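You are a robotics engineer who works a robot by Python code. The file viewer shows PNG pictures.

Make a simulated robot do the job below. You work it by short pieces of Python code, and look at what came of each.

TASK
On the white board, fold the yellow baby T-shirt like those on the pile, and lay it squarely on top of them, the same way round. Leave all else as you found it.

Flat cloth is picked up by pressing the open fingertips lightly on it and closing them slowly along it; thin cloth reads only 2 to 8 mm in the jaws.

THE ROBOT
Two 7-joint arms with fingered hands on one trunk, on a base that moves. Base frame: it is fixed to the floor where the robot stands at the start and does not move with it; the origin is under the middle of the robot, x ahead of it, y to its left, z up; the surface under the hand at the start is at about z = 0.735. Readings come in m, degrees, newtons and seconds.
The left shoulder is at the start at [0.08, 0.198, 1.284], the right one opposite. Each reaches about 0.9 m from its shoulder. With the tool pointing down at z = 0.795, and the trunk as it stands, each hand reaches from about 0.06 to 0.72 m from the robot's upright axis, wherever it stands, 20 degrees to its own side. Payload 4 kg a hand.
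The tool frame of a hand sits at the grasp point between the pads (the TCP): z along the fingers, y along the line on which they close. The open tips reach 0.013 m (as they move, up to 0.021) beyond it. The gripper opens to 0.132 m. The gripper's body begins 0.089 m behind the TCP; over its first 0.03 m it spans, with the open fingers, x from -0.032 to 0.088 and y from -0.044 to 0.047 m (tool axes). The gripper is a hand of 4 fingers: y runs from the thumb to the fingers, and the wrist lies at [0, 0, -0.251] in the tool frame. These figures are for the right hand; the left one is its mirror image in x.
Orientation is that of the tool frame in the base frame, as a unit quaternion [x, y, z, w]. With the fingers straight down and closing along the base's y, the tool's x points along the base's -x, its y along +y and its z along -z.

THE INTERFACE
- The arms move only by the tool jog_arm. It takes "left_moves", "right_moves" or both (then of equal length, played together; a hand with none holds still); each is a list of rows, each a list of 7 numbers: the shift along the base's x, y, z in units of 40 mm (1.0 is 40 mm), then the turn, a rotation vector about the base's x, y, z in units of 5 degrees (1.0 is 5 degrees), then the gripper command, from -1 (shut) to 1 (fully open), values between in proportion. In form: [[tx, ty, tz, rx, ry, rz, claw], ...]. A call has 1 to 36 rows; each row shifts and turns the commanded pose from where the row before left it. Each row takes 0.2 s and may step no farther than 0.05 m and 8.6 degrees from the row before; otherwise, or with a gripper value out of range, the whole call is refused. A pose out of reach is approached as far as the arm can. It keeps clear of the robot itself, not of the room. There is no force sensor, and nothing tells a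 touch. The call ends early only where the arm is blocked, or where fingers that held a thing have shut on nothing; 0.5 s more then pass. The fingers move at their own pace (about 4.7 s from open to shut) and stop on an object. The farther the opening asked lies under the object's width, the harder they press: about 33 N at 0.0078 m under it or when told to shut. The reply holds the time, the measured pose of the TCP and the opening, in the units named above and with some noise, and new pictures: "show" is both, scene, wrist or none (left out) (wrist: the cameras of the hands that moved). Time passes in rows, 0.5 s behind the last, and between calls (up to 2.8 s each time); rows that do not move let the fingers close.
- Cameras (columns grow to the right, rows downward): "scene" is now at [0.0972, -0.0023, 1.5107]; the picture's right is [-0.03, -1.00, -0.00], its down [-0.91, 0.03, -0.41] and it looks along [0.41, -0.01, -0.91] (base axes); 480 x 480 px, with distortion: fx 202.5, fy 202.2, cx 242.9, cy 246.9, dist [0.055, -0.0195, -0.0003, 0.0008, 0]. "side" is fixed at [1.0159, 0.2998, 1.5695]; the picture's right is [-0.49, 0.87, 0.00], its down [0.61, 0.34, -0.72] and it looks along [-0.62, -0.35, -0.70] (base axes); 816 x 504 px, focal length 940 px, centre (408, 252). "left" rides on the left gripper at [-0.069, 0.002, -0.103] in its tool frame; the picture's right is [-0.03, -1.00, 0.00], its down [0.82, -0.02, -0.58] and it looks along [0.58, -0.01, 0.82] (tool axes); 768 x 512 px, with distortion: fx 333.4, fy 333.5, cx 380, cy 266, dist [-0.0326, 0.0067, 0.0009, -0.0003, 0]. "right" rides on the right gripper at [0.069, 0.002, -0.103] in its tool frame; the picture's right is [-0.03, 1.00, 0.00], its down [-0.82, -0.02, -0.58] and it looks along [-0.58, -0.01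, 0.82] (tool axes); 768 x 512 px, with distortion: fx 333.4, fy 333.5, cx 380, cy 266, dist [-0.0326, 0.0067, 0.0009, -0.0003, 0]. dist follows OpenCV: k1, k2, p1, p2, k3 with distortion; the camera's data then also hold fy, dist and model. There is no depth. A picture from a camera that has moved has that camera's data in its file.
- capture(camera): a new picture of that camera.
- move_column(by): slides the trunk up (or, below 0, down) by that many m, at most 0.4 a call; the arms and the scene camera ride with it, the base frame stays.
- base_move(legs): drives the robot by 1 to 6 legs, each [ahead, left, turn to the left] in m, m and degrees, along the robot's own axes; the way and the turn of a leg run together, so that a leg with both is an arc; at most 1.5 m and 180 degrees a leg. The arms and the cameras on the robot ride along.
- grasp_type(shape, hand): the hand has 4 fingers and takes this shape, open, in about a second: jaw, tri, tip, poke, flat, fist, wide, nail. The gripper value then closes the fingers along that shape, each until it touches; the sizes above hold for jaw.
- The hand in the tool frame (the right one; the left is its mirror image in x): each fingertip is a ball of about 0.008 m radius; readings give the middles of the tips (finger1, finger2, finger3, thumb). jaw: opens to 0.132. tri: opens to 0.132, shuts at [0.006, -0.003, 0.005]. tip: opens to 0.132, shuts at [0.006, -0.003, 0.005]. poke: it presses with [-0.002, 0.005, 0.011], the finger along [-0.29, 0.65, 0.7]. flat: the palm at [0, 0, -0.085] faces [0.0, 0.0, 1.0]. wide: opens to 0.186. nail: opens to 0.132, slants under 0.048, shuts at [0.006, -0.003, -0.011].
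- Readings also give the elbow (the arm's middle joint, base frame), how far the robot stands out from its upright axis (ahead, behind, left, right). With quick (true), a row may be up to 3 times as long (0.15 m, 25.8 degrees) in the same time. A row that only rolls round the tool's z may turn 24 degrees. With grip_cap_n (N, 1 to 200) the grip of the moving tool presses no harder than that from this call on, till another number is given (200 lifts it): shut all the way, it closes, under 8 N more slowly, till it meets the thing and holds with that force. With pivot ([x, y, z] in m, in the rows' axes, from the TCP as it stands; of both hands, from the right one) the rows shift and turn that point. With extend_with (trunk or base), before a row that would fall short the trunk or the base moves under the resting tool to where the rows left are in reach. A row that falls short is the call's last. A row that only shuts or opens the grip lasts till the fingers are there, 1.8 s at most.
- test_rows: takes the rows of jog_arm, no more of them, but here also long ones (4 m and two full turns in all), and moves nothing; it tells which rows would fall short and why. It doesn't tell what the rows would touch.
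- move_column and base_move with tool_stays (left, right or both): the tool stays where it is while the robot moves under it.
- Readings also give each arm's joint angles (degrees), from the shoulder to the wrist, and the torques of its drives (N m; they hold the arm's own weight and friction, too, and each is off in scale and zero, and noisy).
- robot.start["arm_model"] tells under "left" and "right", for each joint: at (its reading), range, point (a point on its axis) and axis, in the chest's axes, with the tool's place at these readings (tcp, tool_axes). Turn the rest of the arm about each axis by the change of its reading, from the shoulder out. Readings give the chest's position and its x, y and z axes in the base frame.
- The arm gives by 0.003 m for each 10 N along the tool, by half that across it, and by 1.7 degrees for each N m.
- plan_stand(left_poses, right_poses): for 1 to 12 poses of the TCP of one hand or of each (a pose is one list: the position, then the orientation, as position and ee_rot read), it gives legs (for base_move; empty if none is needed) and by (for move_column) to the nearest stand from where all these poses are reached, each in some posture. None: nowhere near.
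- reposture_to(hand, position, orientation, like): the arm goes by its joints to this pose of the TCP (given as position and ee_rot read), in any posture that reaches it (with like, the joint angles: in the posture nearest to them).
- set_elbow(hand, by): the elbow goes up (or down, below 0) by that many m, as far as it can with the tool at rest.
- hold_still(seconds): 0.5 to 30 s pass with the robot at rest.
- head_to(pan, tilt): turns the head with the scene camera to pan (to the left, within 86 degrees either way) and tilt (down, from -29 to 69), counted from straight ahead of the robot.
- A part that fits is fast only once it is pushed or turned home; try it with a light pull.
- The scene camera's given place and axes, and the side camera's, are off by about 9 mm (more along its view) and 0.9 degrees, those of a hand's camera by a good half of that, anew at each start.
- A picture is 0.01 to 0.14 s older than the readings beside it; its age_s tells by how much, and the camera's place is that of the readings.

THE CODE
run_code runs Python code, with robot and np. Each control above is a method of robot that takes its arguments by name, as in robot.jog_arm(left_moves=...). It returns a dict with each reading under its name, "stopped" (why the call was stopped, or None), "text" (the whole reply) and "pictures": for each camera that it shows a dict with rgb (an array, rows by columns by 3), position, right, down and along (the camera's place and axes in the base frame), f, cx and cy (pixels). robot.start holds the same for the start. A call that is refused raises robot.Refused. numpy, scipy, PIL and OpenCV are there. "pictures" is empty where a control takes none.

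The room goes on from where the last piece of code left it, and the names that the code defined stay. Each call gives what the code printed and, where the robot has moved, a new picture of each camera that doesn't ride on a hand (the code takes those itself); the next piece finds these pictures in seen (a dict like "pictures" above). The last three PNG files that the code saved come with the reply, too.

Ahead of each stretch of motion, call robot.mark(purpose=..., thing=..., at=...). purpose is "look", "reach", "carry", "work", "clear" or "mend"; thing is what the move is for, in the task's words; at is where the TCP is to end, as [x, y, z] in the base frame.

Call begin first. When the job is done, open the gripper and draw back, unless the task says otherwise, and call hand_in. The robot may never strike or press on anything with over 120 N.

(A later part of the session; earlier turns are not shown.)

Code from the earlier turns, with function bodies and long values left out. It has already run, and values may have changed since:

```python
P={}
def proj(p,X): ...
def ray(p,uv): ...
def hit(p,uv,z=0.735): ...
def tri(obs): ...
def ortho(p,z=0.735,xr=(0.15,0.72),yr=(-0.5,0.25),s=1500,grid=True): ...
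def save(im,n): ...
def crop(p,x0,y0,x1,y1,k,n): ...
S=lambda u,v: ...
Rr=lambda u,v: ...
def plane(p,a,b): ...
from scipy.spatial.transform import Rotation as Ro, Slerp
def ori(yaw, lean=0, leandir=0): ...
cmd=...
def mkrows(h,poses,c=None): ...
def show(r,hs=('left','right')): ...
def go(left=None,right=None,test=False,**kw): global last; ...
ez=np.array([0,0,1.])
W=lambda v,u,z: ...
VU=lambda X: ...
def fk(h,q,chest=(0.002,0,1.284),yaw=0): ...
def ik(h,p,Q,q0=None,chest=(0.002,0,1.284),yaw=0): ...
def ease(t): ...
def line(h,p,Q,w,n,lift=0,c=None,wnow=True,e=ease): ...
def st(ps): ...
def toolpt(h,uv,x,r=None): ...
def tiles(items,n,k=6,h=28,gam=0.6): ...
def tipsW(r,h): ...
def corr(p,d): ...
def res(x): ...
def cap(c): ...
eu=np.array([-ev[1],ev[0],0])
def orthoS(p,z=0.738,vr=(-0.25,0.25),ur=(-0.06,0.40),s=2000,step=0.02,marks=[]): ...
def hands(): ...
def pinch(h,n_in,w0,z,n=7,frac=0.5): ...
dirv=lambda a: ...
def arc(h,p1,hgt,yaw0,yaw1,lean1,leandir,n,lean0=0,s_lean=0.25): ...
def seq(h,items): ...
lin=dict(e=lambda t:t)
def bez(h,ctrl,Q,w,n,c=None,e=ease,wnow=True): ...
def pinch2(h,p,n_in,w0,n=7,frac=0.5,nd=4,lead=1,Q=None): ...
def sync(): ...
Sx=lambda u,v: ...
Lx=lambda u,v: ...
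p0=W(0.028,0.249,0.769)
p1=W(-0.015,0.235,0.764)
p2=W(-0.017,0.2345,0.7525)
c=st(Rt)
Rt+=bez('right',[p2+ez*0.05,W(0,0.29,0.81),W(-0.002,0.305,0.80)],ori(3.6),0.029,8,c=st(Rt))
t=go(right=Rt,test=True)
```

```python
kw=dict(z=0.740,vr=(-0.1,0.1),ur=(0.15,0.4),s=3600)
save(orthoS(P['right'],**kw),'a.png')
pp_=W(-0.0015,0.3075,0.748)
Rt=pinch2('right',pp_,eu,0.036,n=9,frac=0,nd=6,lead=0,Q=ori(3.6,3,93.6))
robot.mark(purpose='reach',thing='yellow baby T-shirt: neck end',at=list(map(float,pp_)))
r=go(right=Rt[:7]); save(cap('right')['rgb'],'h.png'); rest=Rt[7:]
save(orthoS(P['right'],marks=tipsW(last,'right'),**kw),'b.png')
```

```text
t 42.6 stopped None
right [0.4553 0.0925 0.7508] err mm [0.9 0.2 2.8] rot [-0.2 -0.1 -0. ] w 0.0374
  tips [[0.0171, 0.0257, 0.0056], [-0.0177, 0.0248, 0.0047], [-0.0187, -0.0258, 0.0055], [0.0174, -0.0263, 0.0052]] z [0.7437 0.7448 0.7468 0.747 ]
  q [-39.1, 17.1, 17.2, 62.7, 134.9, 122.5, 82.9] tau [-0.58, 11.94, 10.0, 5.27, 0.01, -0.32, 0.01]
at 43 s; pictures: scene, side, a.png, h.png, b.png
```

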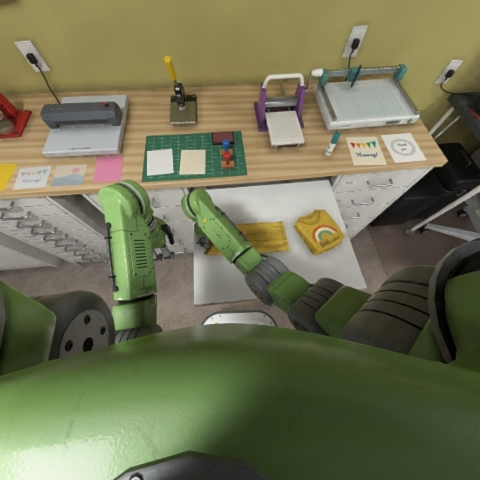

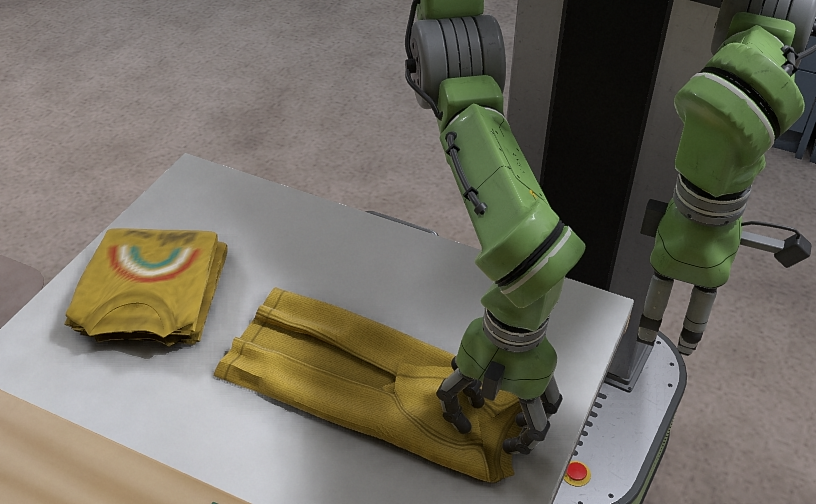

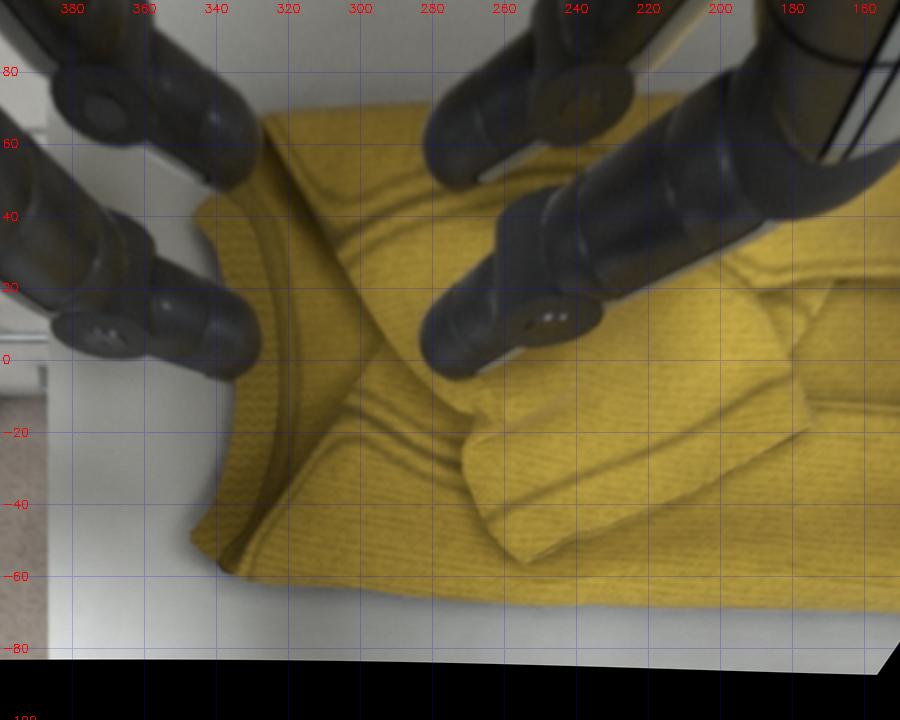

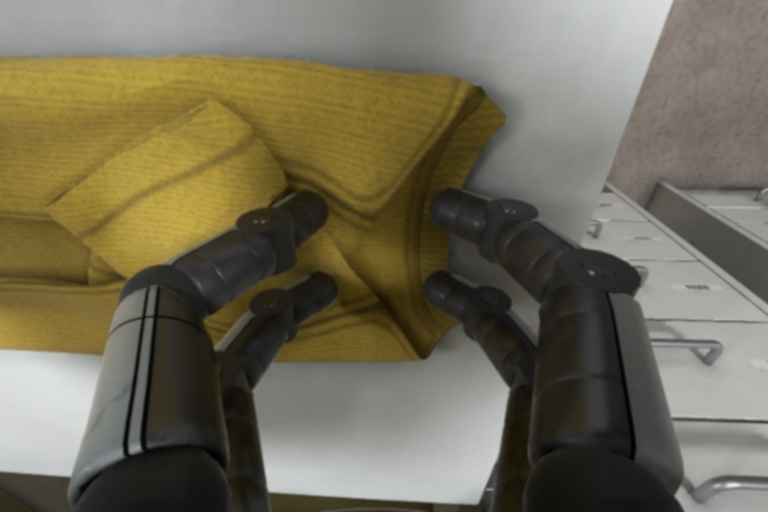

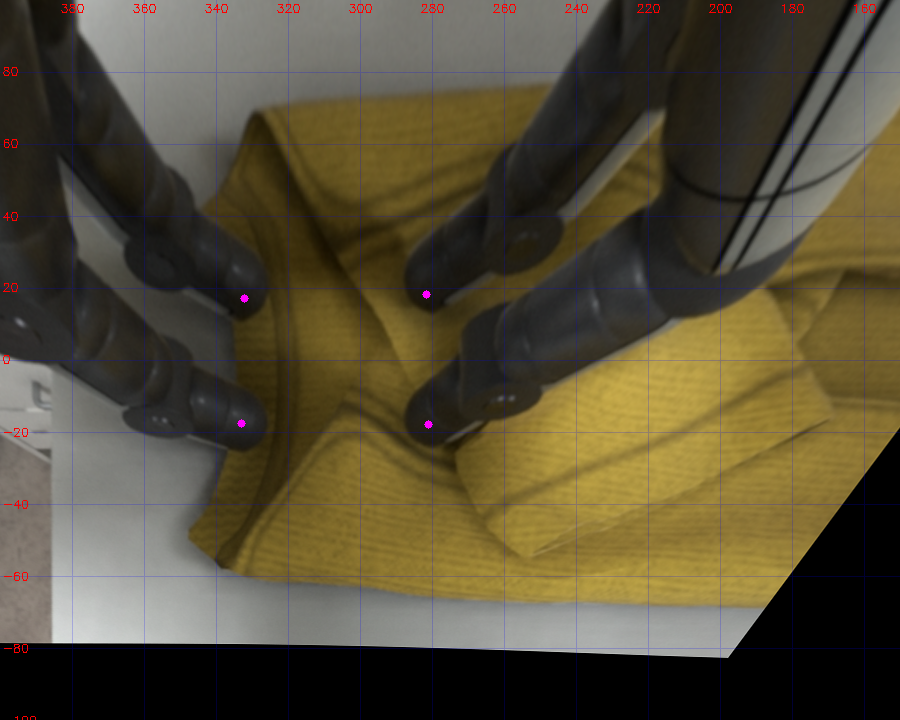

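```python
robot.mark(purpose='work',thing='yellow baby T-shirt: pinch the neck end',at=list(map(float,pp_)))
r=go(right=rest); save(cap('right')['rgb'],'h.png'); crop(P['right'],260,40,520,400,3,'b.png'); cap('side'); save(orthoS(P['side'],z=0.742,vr=(-0.12,0.12),s=2400),'a.png')
```

```text
t 46.3 stopped None
right [0.4549 0.0924 0.7492] err mm [0.5 0.1 1.2] rot [-0.1  0.1 -0. ] w 0.0105
  tips [[0.0183, 0.0057, 0.0022], [-0.0176, 0.0078, 0.0029], [-0.018, -0.007, 0.0018], [0.0182, -0.0088, 0.003]] z [0.7467 0.7459 0.7478 0.7467]
  q [-39.1, 17.0, 17.2, 62.8, 135.2, 122.4, 82.9] tau [-0.9, 14.06, 11.49, 6.24, -0.01, 0.12, 0.08]
at 46 s; pictures: scene, side, h.png, b.png, a.png
```

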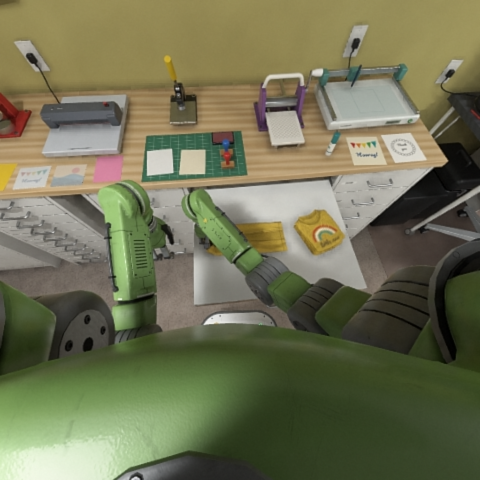

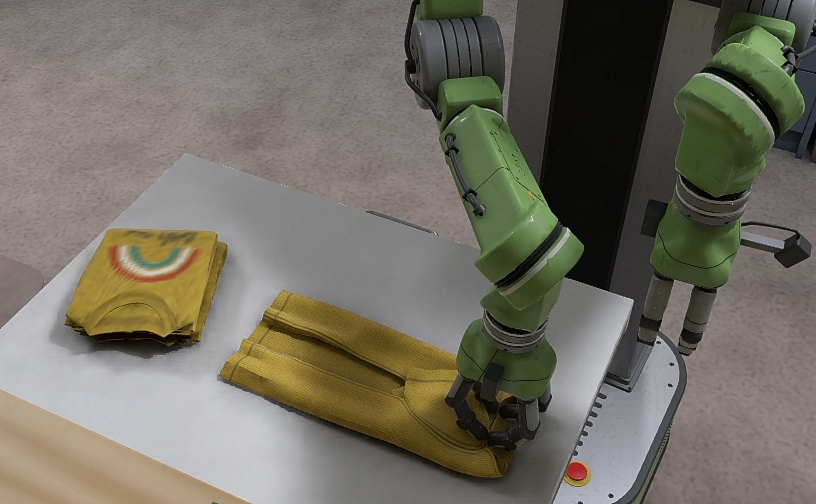

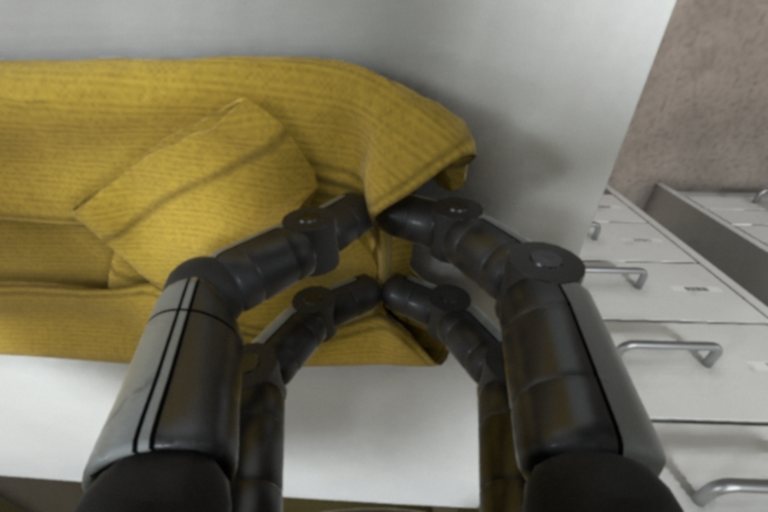

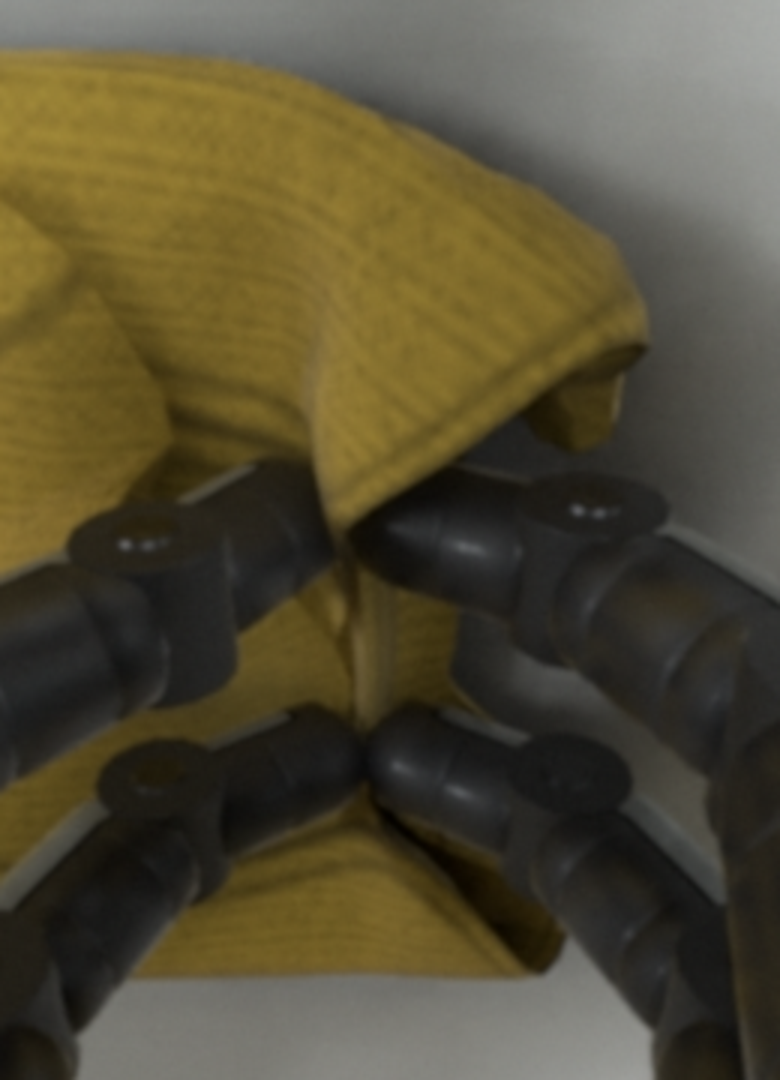

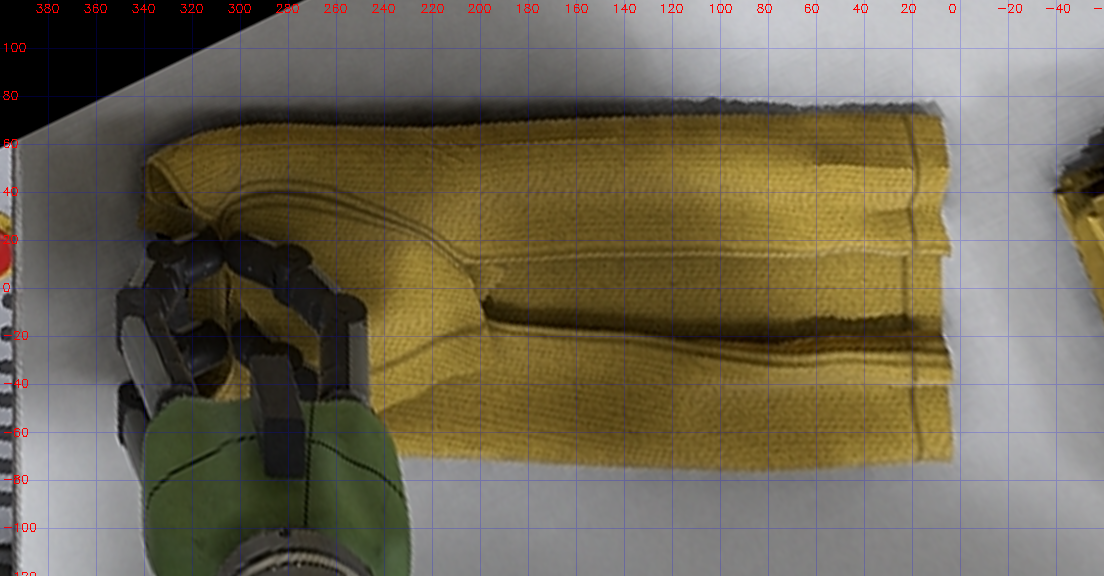

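```python
Rt=bez('right',[W(-0.0015,0.297,0.795),W(-0.001,0.245,0.862),W(-0.001,0.185,0.866)],ori(3.6),0,12)
t=go(right=Rt,test=True)
robot.mark(purpose='work',thing='yellow baby T-shirt: fold in half, neck to hem',at=list(map(float,Rt[-1][0])))
r=go(right=Rt); save(cap('right')['rgb'],'h.png'); cap('side'); save(orthoS(P['side'],z=0.742,vr=(-0.12,0.12),s=2400),'a.png'); save(cap('left')['rgb'],'b.png')
```

```text
every row is in reach
right fingertips at the last pose, as now bent (base frame): [[0.444, -0.025, 0.864], [0.48, -0.021, 0.863], [0.481, -0.036, 0.864], [0.445, -0.04, 0.863]]
t 49.2 stopped None
right [ 0.4632 -0.0298  0.866 ] err mm [0.6 0.1 0. ] rot [-0.3 -0.   0.1] w 0.0105
  tips [[0.0183, 0.0057, 0.0022], [-0.018, 0.0073, 0.0033], [-0.0187, -0.0075, 0.0034], [0.0182, -0.0088, 0.003]] z [0.8638 0.8627 0.8626 0.8631]
  q [-23.8, -5.6, 50.1, 71.4, 112.5, 156.3, 42.7] tau [-0.27, 11.57, 13.64, 6.66, -0.04, 0.27, 0.0]
at 50 s; pictures: scene, side, h.png, a.png, b.png
```

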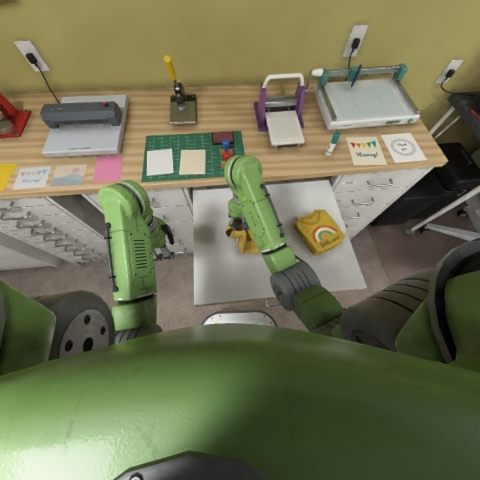

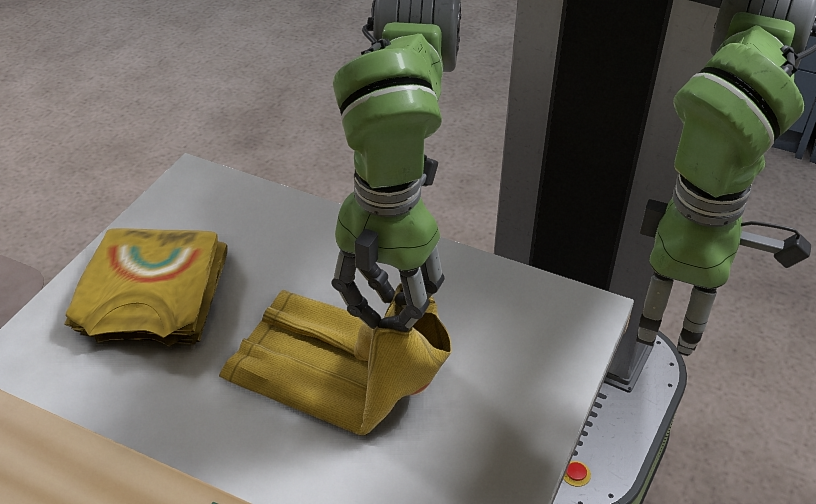

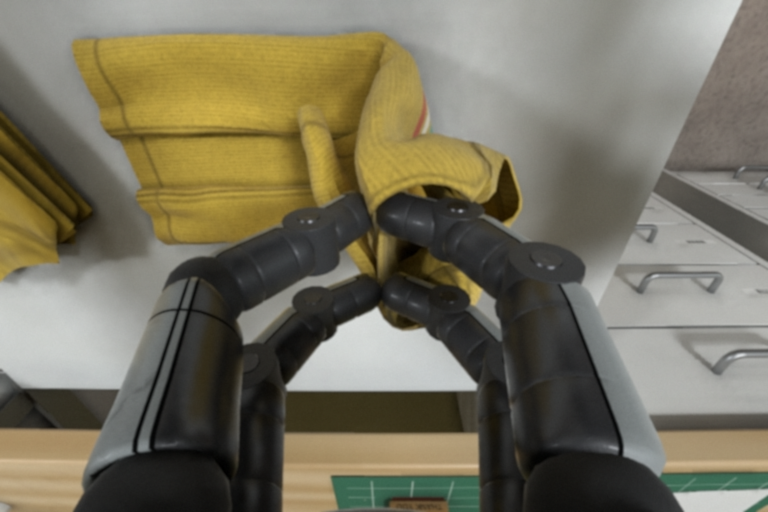

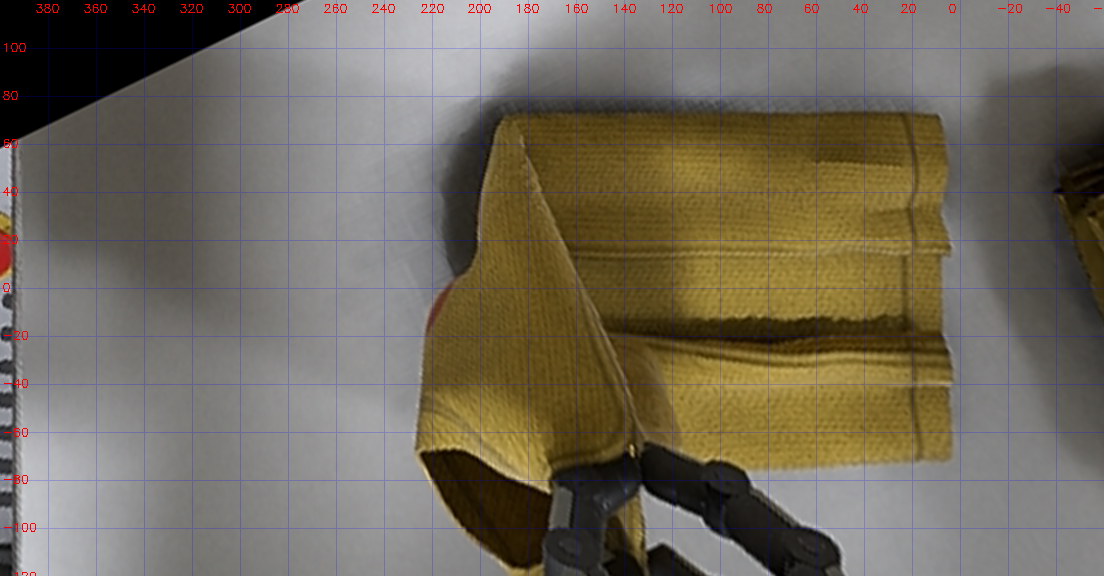

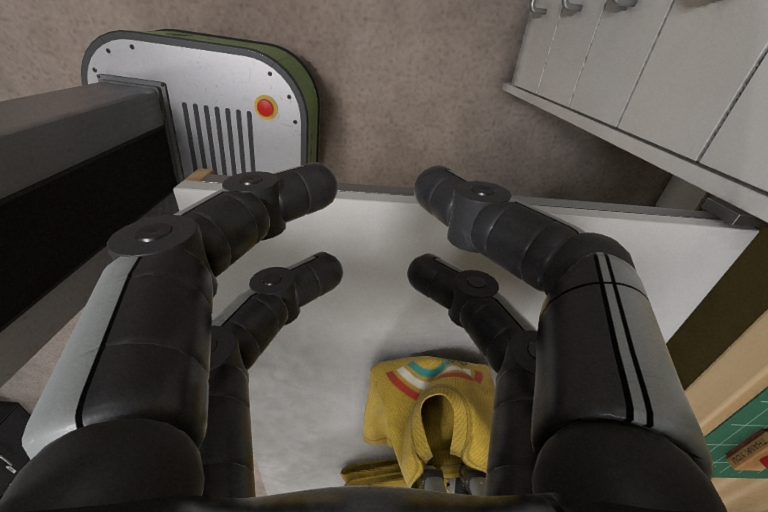

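```python
Rt=bez('right',[W(-0.001,0.14,0.852),W(-0.001,0.078,0.81),W(-0.001,0.058,0.773)],ori(3.6,50,273.6),0,14)
t=go(right=Rt,test=True)
if 'every row' in t['text']:
    robot.mark(purpose='work',thing='yellow baby T-shirt: fold in half, neck to hem',at=list(map(float,Rt[-1][0])))
    r=go(right=Rt); save(cap('right')['rgb'],'h.png'); cap('side'); crop(P['side'],180,250,420,460,4,'a.png'); cap('left'); crop(P['left'],320,340,540,510,4,'b.png')
```

```text
right hand would fall short: row 11, 12, 13 (row 11: joint 5 at its end (1 is at the shoulder); short by 0.01 m and 4.0 degrees; another posture of the arm reaches the last pose; with extend_with the robot looks for a place from which the rows are in reach)
right fingertips at the last pose, as now bent (base frame): [[0.452, -0.152, 0.777], [0.488, -0.149, 0.776], [0.489, -0.158, 0.766], [0.453, -0.161, 0.764]]
at 53 s; pictures: scene, side
```

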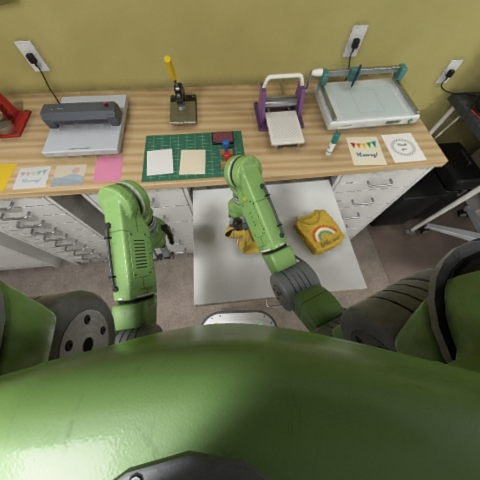

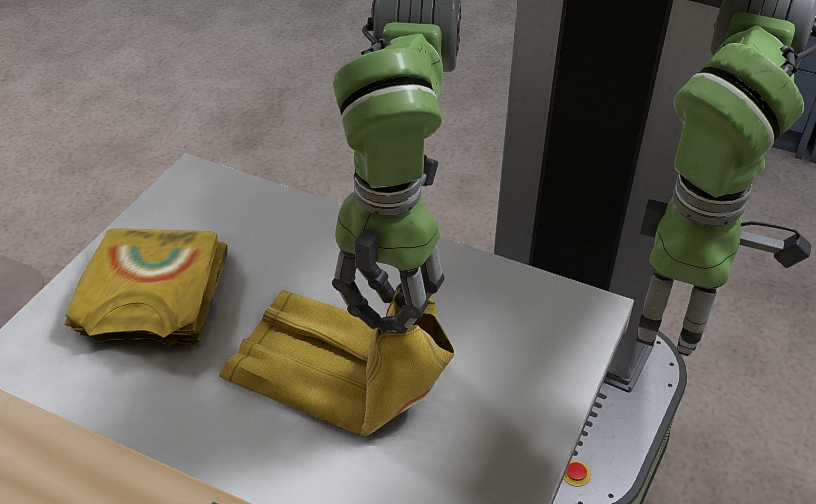

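```python
for lean in [40,35,30,25,20]:
    Rt=bez('right',[W(-0.001,0.14,0.852),W(-0.001,0.078,0.81),W(-0.001,0.058,0.771)],ori(3.6,lean,273.6),0,14)
    t=robot.test_rows(right_moves=mkrows('right',Rt))
    if 'every row' in t['text']: break
print(lean,t['text'])
robot.mark(purpose='work',thing='yellow baby T-shirt: fold in half, neck to hem',at=list(map(float,Rt[-1][0])))
r=go(right=Rt); save(cap('right')['rgb'],'h.png'); cap('side'); crop(P['side'],180,250,420,460,4,'a.png'); cap('left'); crop(P['left'],320,340,540,510,4,'b.png')
```

```text
40 every row is in reach
right fingertips at the last pose, as now bent (base frame): [[0.452, -0.152, 0.774], [0.488, -0.149, 0.773], [0.489, -0.159, 0.764], [0.453, -0.163, 0.763]]
t 59.1 stopped None
right [ 0.4699 -0.1566  0.7752] err mm [-0.7  0.1  4.2] rot [-1.  -0.   0.1] w 0.0095
  tips [[0.0183, 0.0057, 0.0022], [-0.0184, 0.0053, 0.0024], [-0.0187, -0.0075, 0.0034], [0.0182, -0.0088, 0.003]] z [0.7771 0.7767 0.7678 0.7673]
  q [16.3, 7.4, 10.6, 80.0, 165.0, 139.6, 25.6] tau [-0.71, 11.77, 11.14, 6.91, 0.37, 0.81, 0.08]
at 60 s; pictures: scene, side, h.png, a.png, b.png
```

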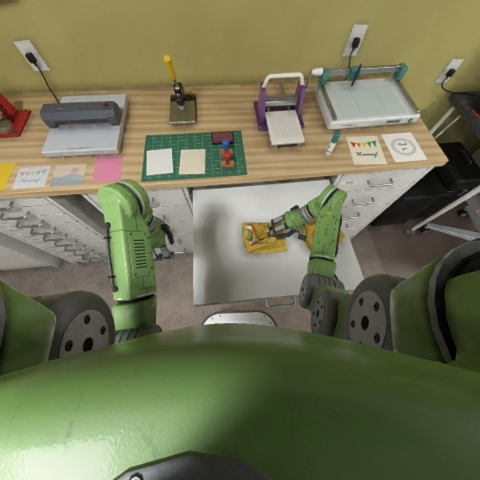

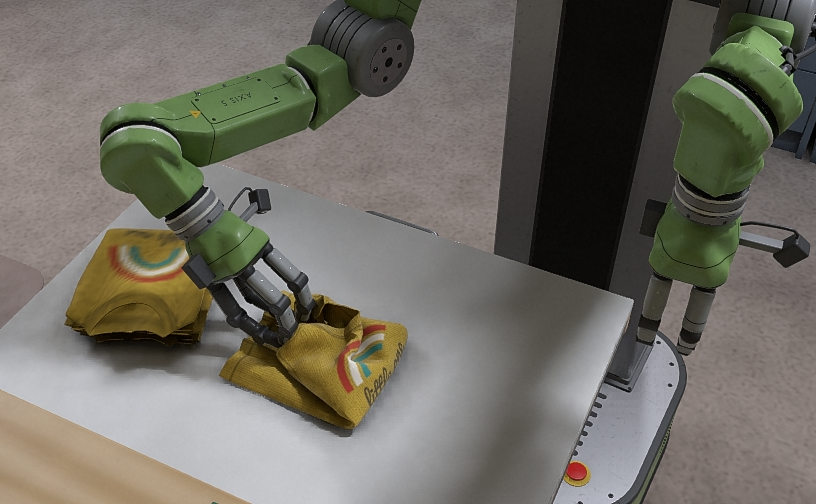

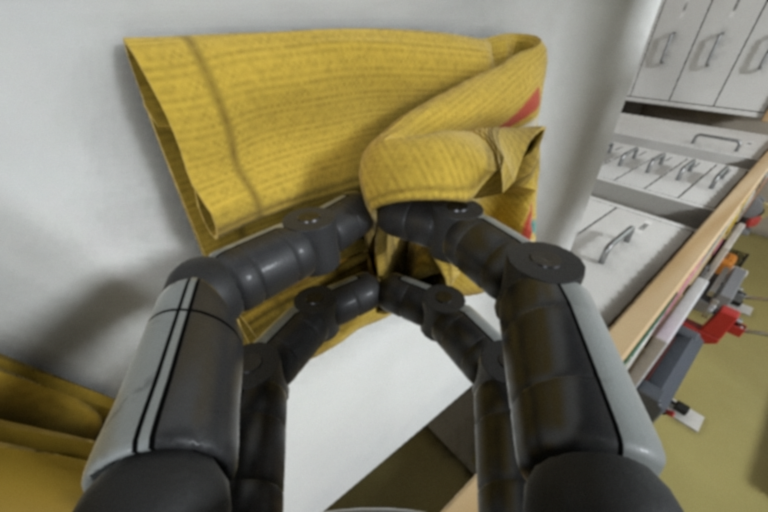

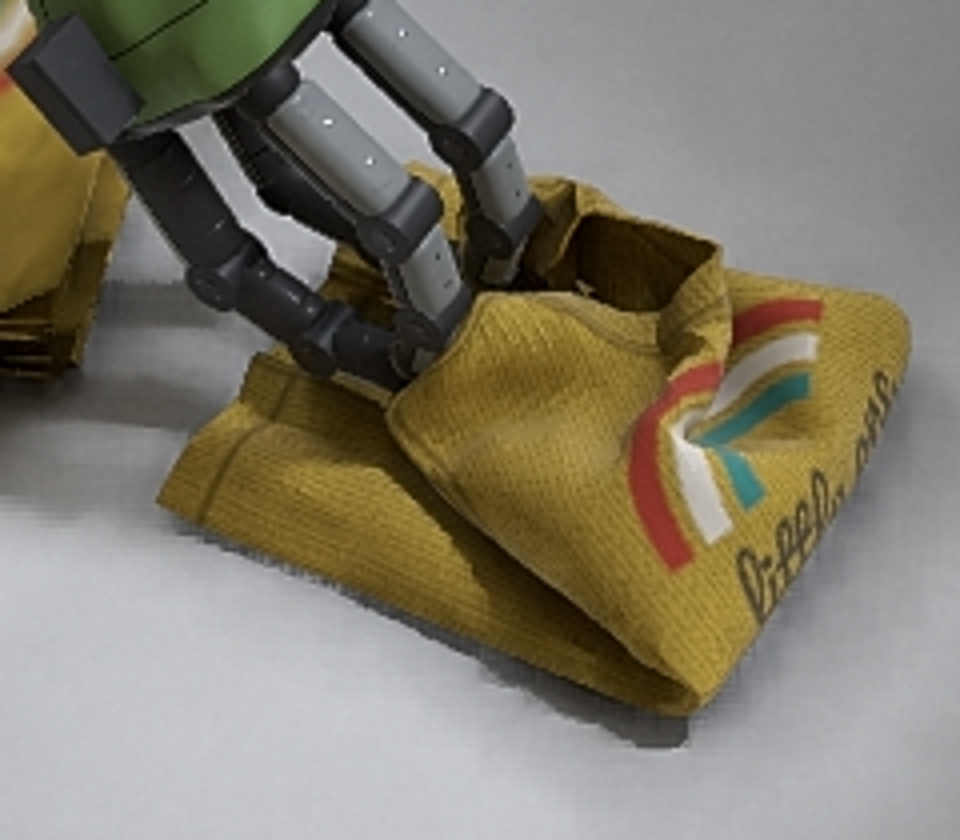

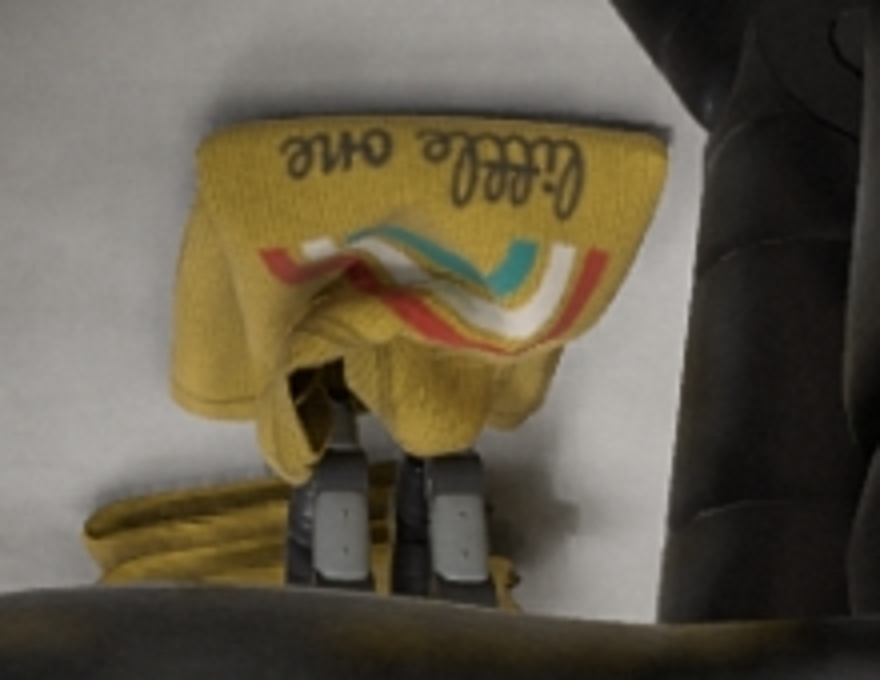

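```python
Rt=seq('right',[(W(-0.001,0.054,0.772),ori(3.6,30,273.6),0.018,4),(W(-0.001,0.002,0.770),ori(3.6,0,273.6),0.018,8,lin)])
Rt+=bez('right',[W(-0.001,-0.005,0.80),W(-0.005,0.0,0.84),W(-0.01,0.02,0.86)],ori(3.6),0.03,7,c=st(Rt))
robot.mark(purpose='clear',thing='yellow baby T-shirt: let go of the neck end',at=list(map(float,Rt[-1][0])))
r=go(right=Rt); save(cap('right')['rgb'],'h.png'); cap('side'); crop(P['side'],180,250,420,460,4,'a.png'); cap('left'); crop(P['left'],320,340,540,510,4,'b.png')
```

```text
t 63.8 stopped None
right [ 0.4639 -0.195   0.863 ] err mm [-0.1  0.2  3. ] rot [-0.7  0.1 -0. ] w 0.0279
  tips [[0.0177, 0.0233, 0.0061], [-0.018, 0.0232, 0.0046], [-0.0179, -0.023, 0.0053], [0.0182, -0.0222, 0.0066]] z [0.8567 0.8581 0.8579 0.8567]
  q [-0.8, -11.7, 49.4, 80.6, 103.8, 165.1, 11.5] tau [-0.41, 10.44, 12.45, 6.57, -0.05, 0.11, 0.06]
at 64 s; pictures: scene, side, h.png, a.png, b.png
```

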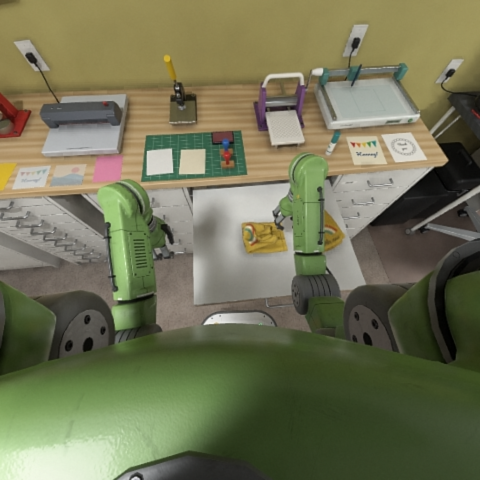

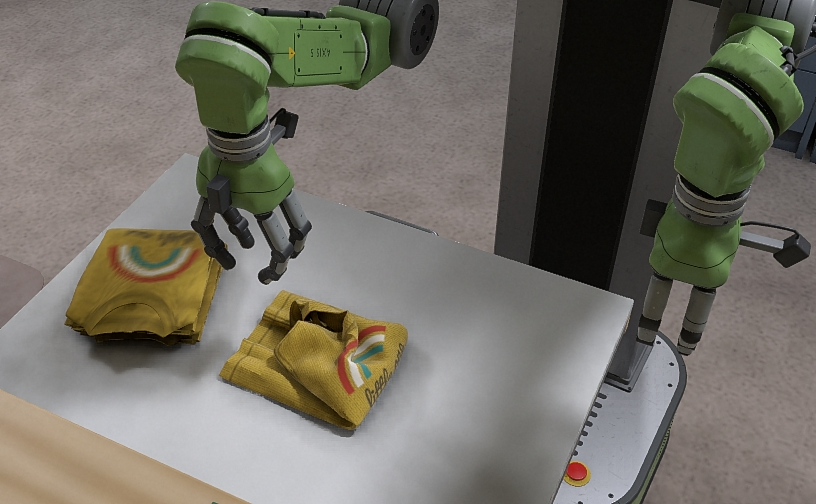

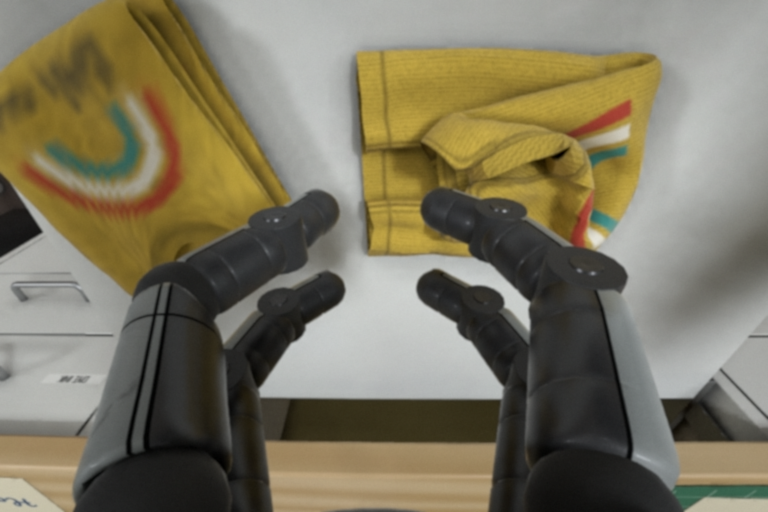

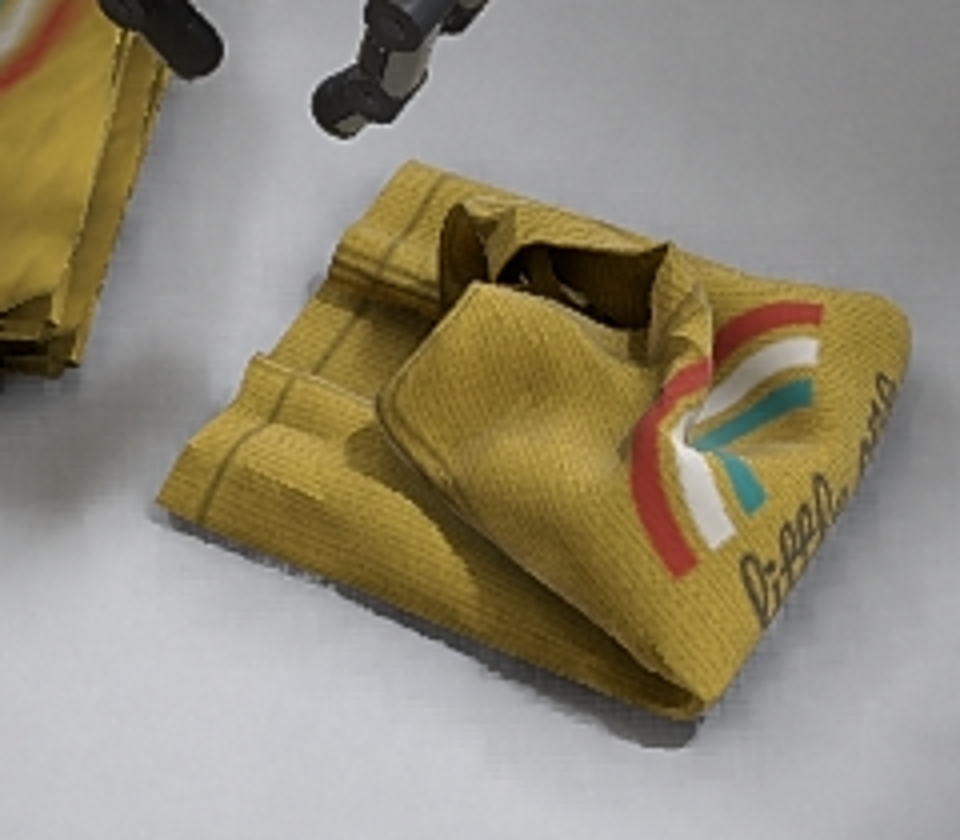

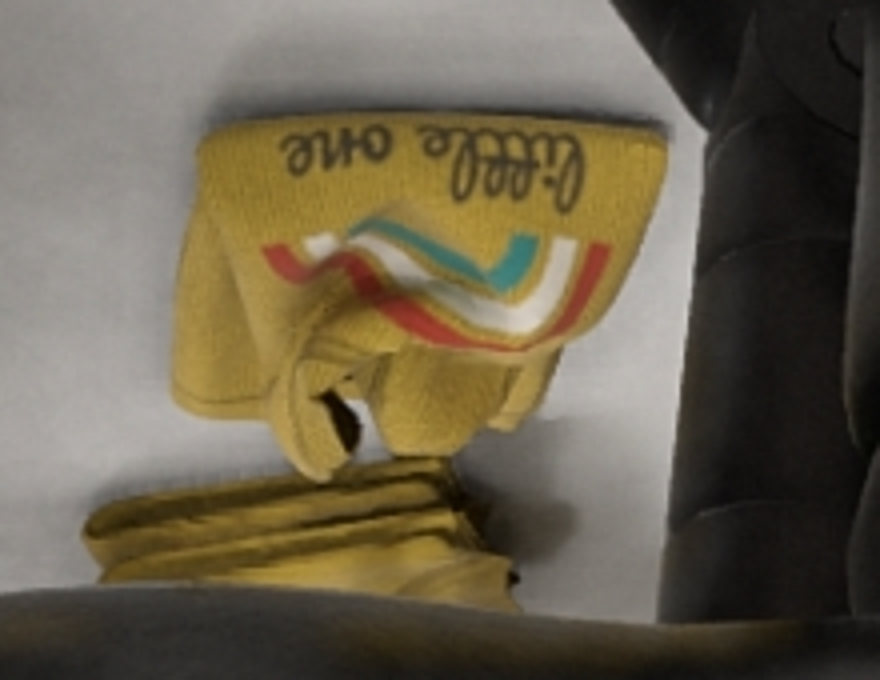

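```python
cap('scene'); P2=dict(P)
crop(P['right'],400,40,680,270,4,'a.png'); crop(P['side'],260,280,420,440,7,'b.png'); crop(P['scene'],235,212,295,262,16,'c.png')
```

```text
at 64 s; pictures: a.png, b.png, c.png
```

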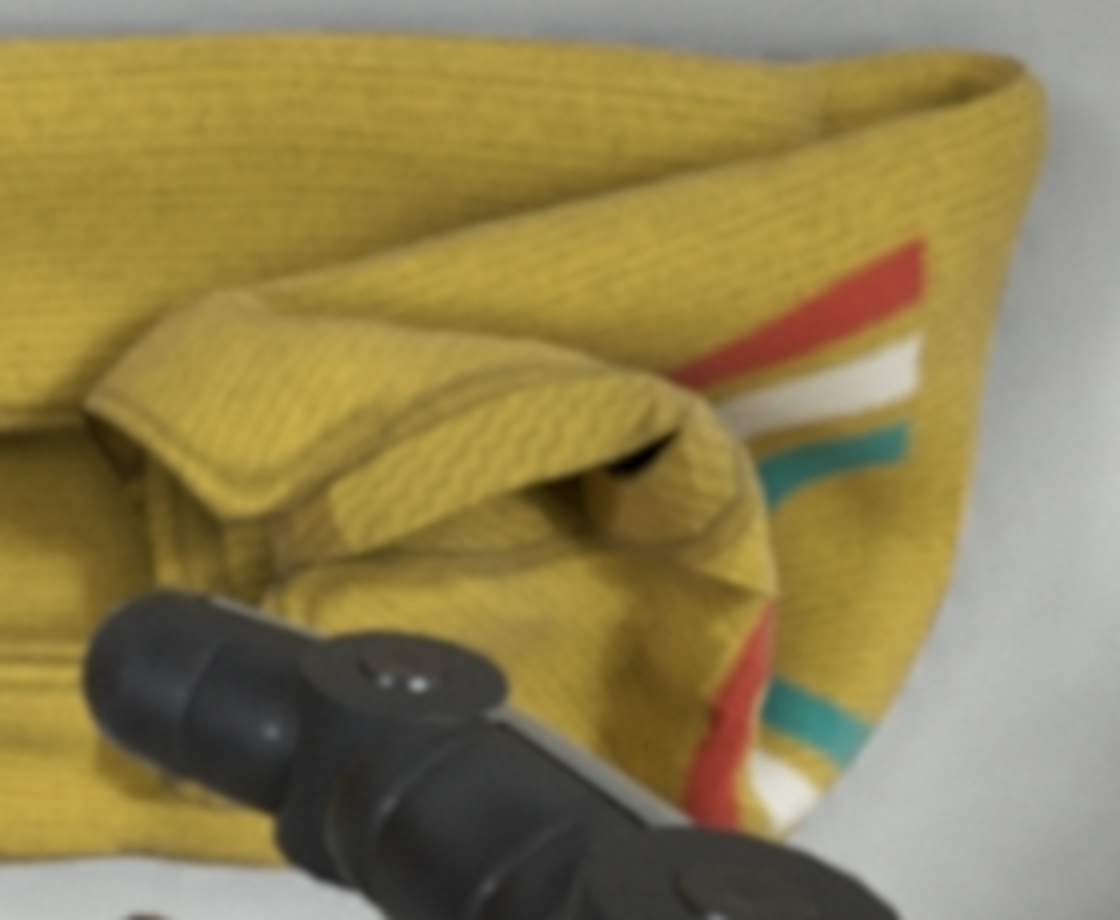

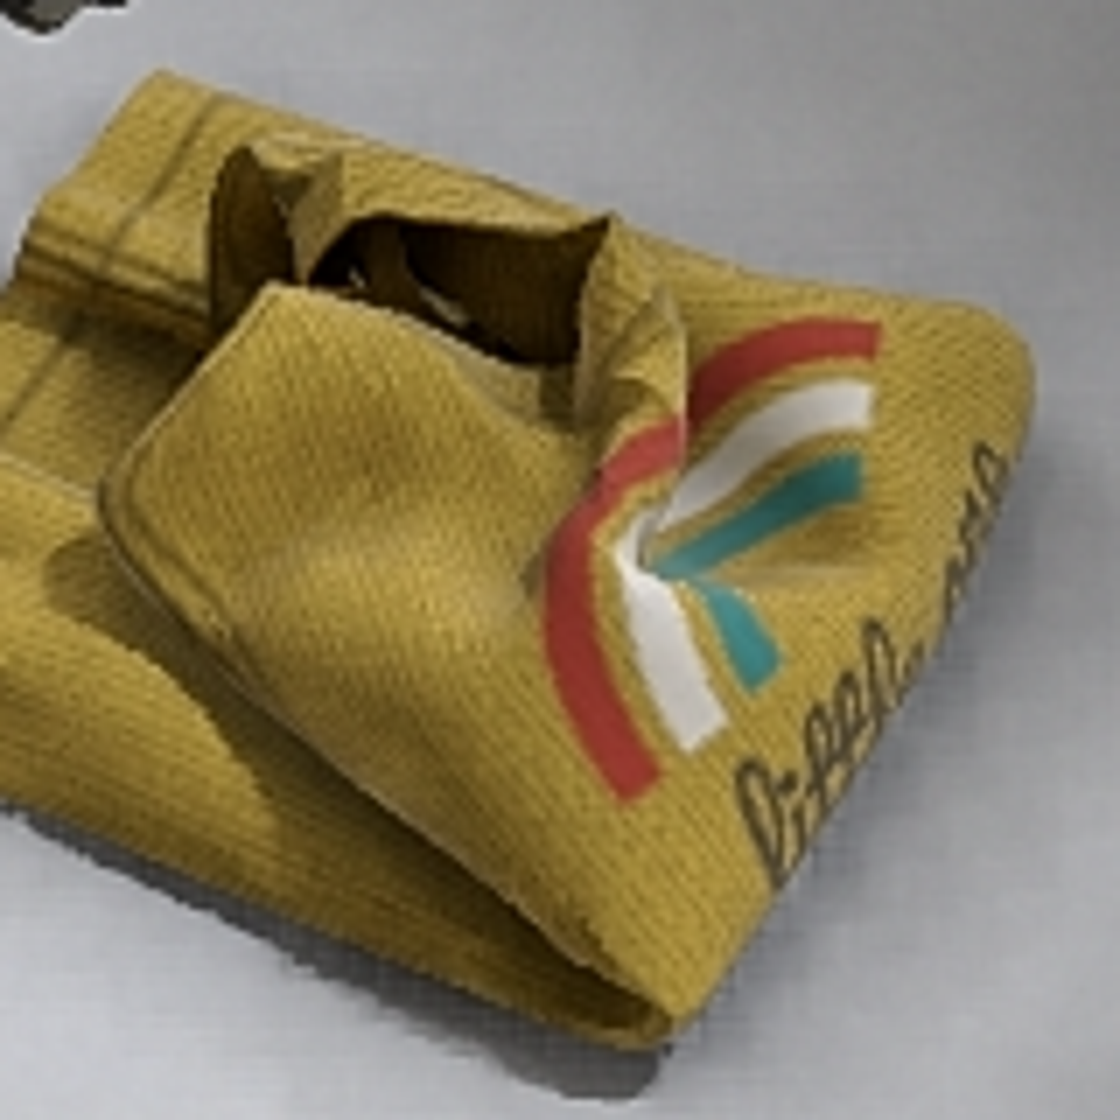

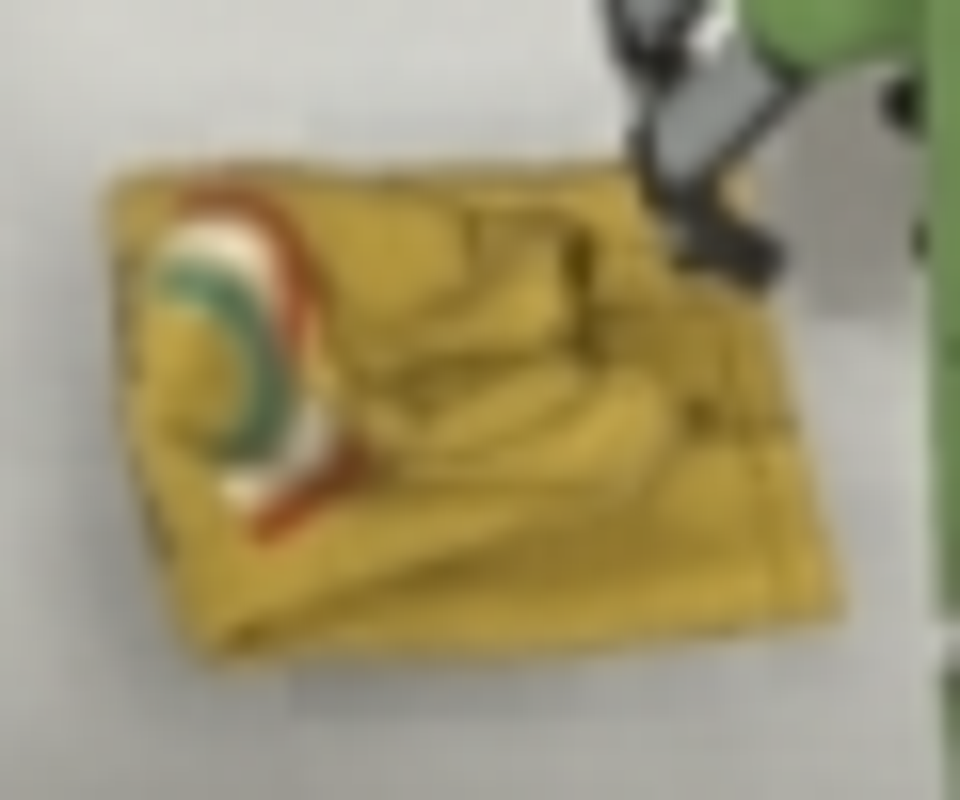

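```python
Sx=lambda u,v:(260+u/7-.43,280+v/7-.43); Rx=lambda u,v:(400+u/4-.38,40+v/4-.38); Lx=lambda u,v:(320+u/4-.38,340+v/4-.38)
pts={'nearShoulderCorner':[('side',Sx(245,148)),('right',Rx(88,405)),('left',Lx(318,478))],
'nearNeckBase':[('side',Sx(300,190)),('right',Rx(240,515))],
'nearCollarPt':[('side',Sx(320,255)),('right',Rx(350,552))],
'neckV':[('side',Sx(610,215)),('right',Rx(675,435))],
'farNeckBase':[('side',Sx(270,285)),('right',Rx(272,600))],
'farShoulder':[('side',Sx(100,500)),('left',Lx(455,452))],
'chest':[('side',Sx(680,420)),('right',Rx(775,600))],
'redNear':[('side',Sx(880,325)),('right',Rx(922,238)),('left',Lx(262,248))],
'redFar':[('side',Sx(625,805)),('left',Lx(610,245))],
'foldNear':[('side',Sx(1015,325)),('right',Rx(1035,75)),('left',Lx(203,140))],
'foldFar':[('side',Sx(672,1030)),('left',Lx(667,135))],
'hemNear':[('side',Sx(160,70)),('right',(357,52))],
'hemFar':[('side',(219,376)),('right',(368.5,254))]}
for n,o in pts.items():
    X,e=tri([(P[c],uv) for c,uv in o]); print(n,VU(X),round(X[2],4),e)
```

```text
nearShoulderCorner [-0.0283  0.0457] 0.783 [array([-4. ,  0.5]), array([7.1, 8.2]), array([-5. , -1.1])]
nearNeckBase [-0.0209  0.0639] 0.7896 [array([-1.8,  0.2]), array([ 3.2, -2. ])]
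nearCollarPt [-0.0131  0.0766] 0.7888 [array([ 1.8, -0.3]), array([-3.3,  2. ])]
neckV [-0.0331  0.115 ] 0.7962 [array([-0.8,  0.3]), array([ 2. , -1.2])]
farNeckBase [-0.0057  0.0693] 0.7851 [array([ 0.1, -0. ]), array([-0.2,  0.1])]
farShoulder [0.0288 0.0566] 0.7736 [array([-0.8, -6.3]), array([ 3.1, -4.5])]
chest [-0.0073  0.141 ] 0.7872 [array([-0.7,  0.3]), array([ 1.5, -0.8])]
redNear [-0.0511  0.1542] 0.7697 [array([-0.1,  1. ]), array([0.5, 0.3]), array([-0.8,  0.6])]
redFar [0.0514 0.1636] 0.771 [array([0.3, 1.1]), array([-0.6,  0.9])]
foldNear [-0.0706  0.1718] 0.7517 [array([2.2, 4.9]), array([-1.2, -2.9]), array([-1.3,  4.7])]
foldFar [0.0699 0.1812] 0.7458 [array([0.9, 2.3]), array([-1.1,  1.8])]
hemNear [-0.0716  0.0053] 0.7419 [array([ 0.6, -0. ]), array([-1.1,  0.8])]
hemFar [0.0697 0.0076] 0.7378 [array([0.1, 0. ]), array([-0.1,  0.1])]
at 64 s; pictures: none, as the robot has not moved
```

```python
Rt=line('right',W(-0.01,0.035,0.825),ori(93.6),0.0,12)
robot.mark(purpose='mend',thing='yellow baby T-shirt: spread the shoulders',at=list(map(float,Rt[-1][0])))
r=go(right=Rt); save(cap('right')['rgb'],'h.png'); crop(P['right'],230,130,530,430,3,'a.png'); cap('side')
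```

```text
Traceback (most recent call last):
  File "code35", line 4, in <module>
    r=go(right=Rt); save(cap('right')['rgb'],'h.png'); crop(P['right'],230,130,530,430,3,'a.png'); cap('side')
  File "code6", line 28, in go
    r=robot.jog_arm(**a,**kw); last=r
Refused: row 4 steps farther than a row can; nothing moved
at 64 s; pictures: scene, side
```

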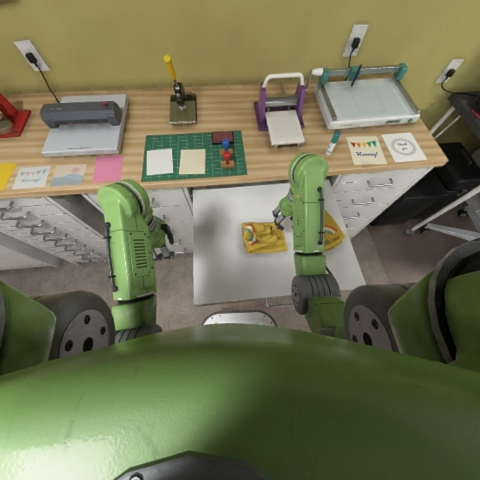

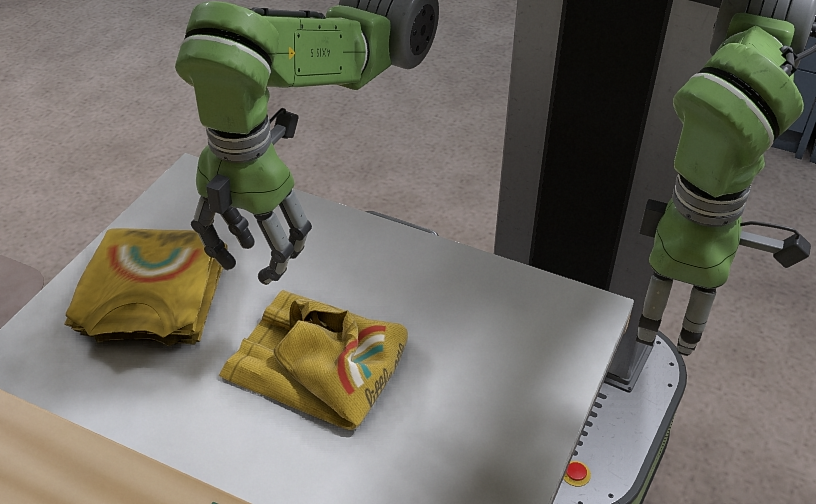

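```python
soft=lambda t:0.6*t+0.4*ease(t)
Rt=line('right',W(-0.01,0.03,0.822),ori(93.6),0.004,14,e=soft)
robot.mark(purpose='mend',thing='yellow baby T-shirt: spread the shoulders',at=list(map(float,Rt[-1][0])))
r=go(right=Rt); save(cap('right')['rgb'],'h.png'); crop(P['right'],230,170,530,470,3,'a.png'); cap('side')
```

```text
t 67.0 stopped None
right [ 0.4631 -0.1847  0.8251] err mm [-0.2  0.5  3.1] rot [ 0.2 -0.8  0.3] w 0.0024
  tips [[0.0184, 0.0095, 0.0062], [-0.0182, 0.0099, 0.0051], [-0.018, -0.01, 0.0048], [0.0176, -0.0103, 0.006]] z [0.8187 0.8199 0.8205 0.8192]
  q [-1.8, -17.1, 53.6, 73.7, 125.6, 140.8, -56.6] tau [-0.95, 8.93, 12.76, 7.38, -0.05, -0.03, 0.12]
at 67 s; pictures: scene, side, h.png, a.png
```

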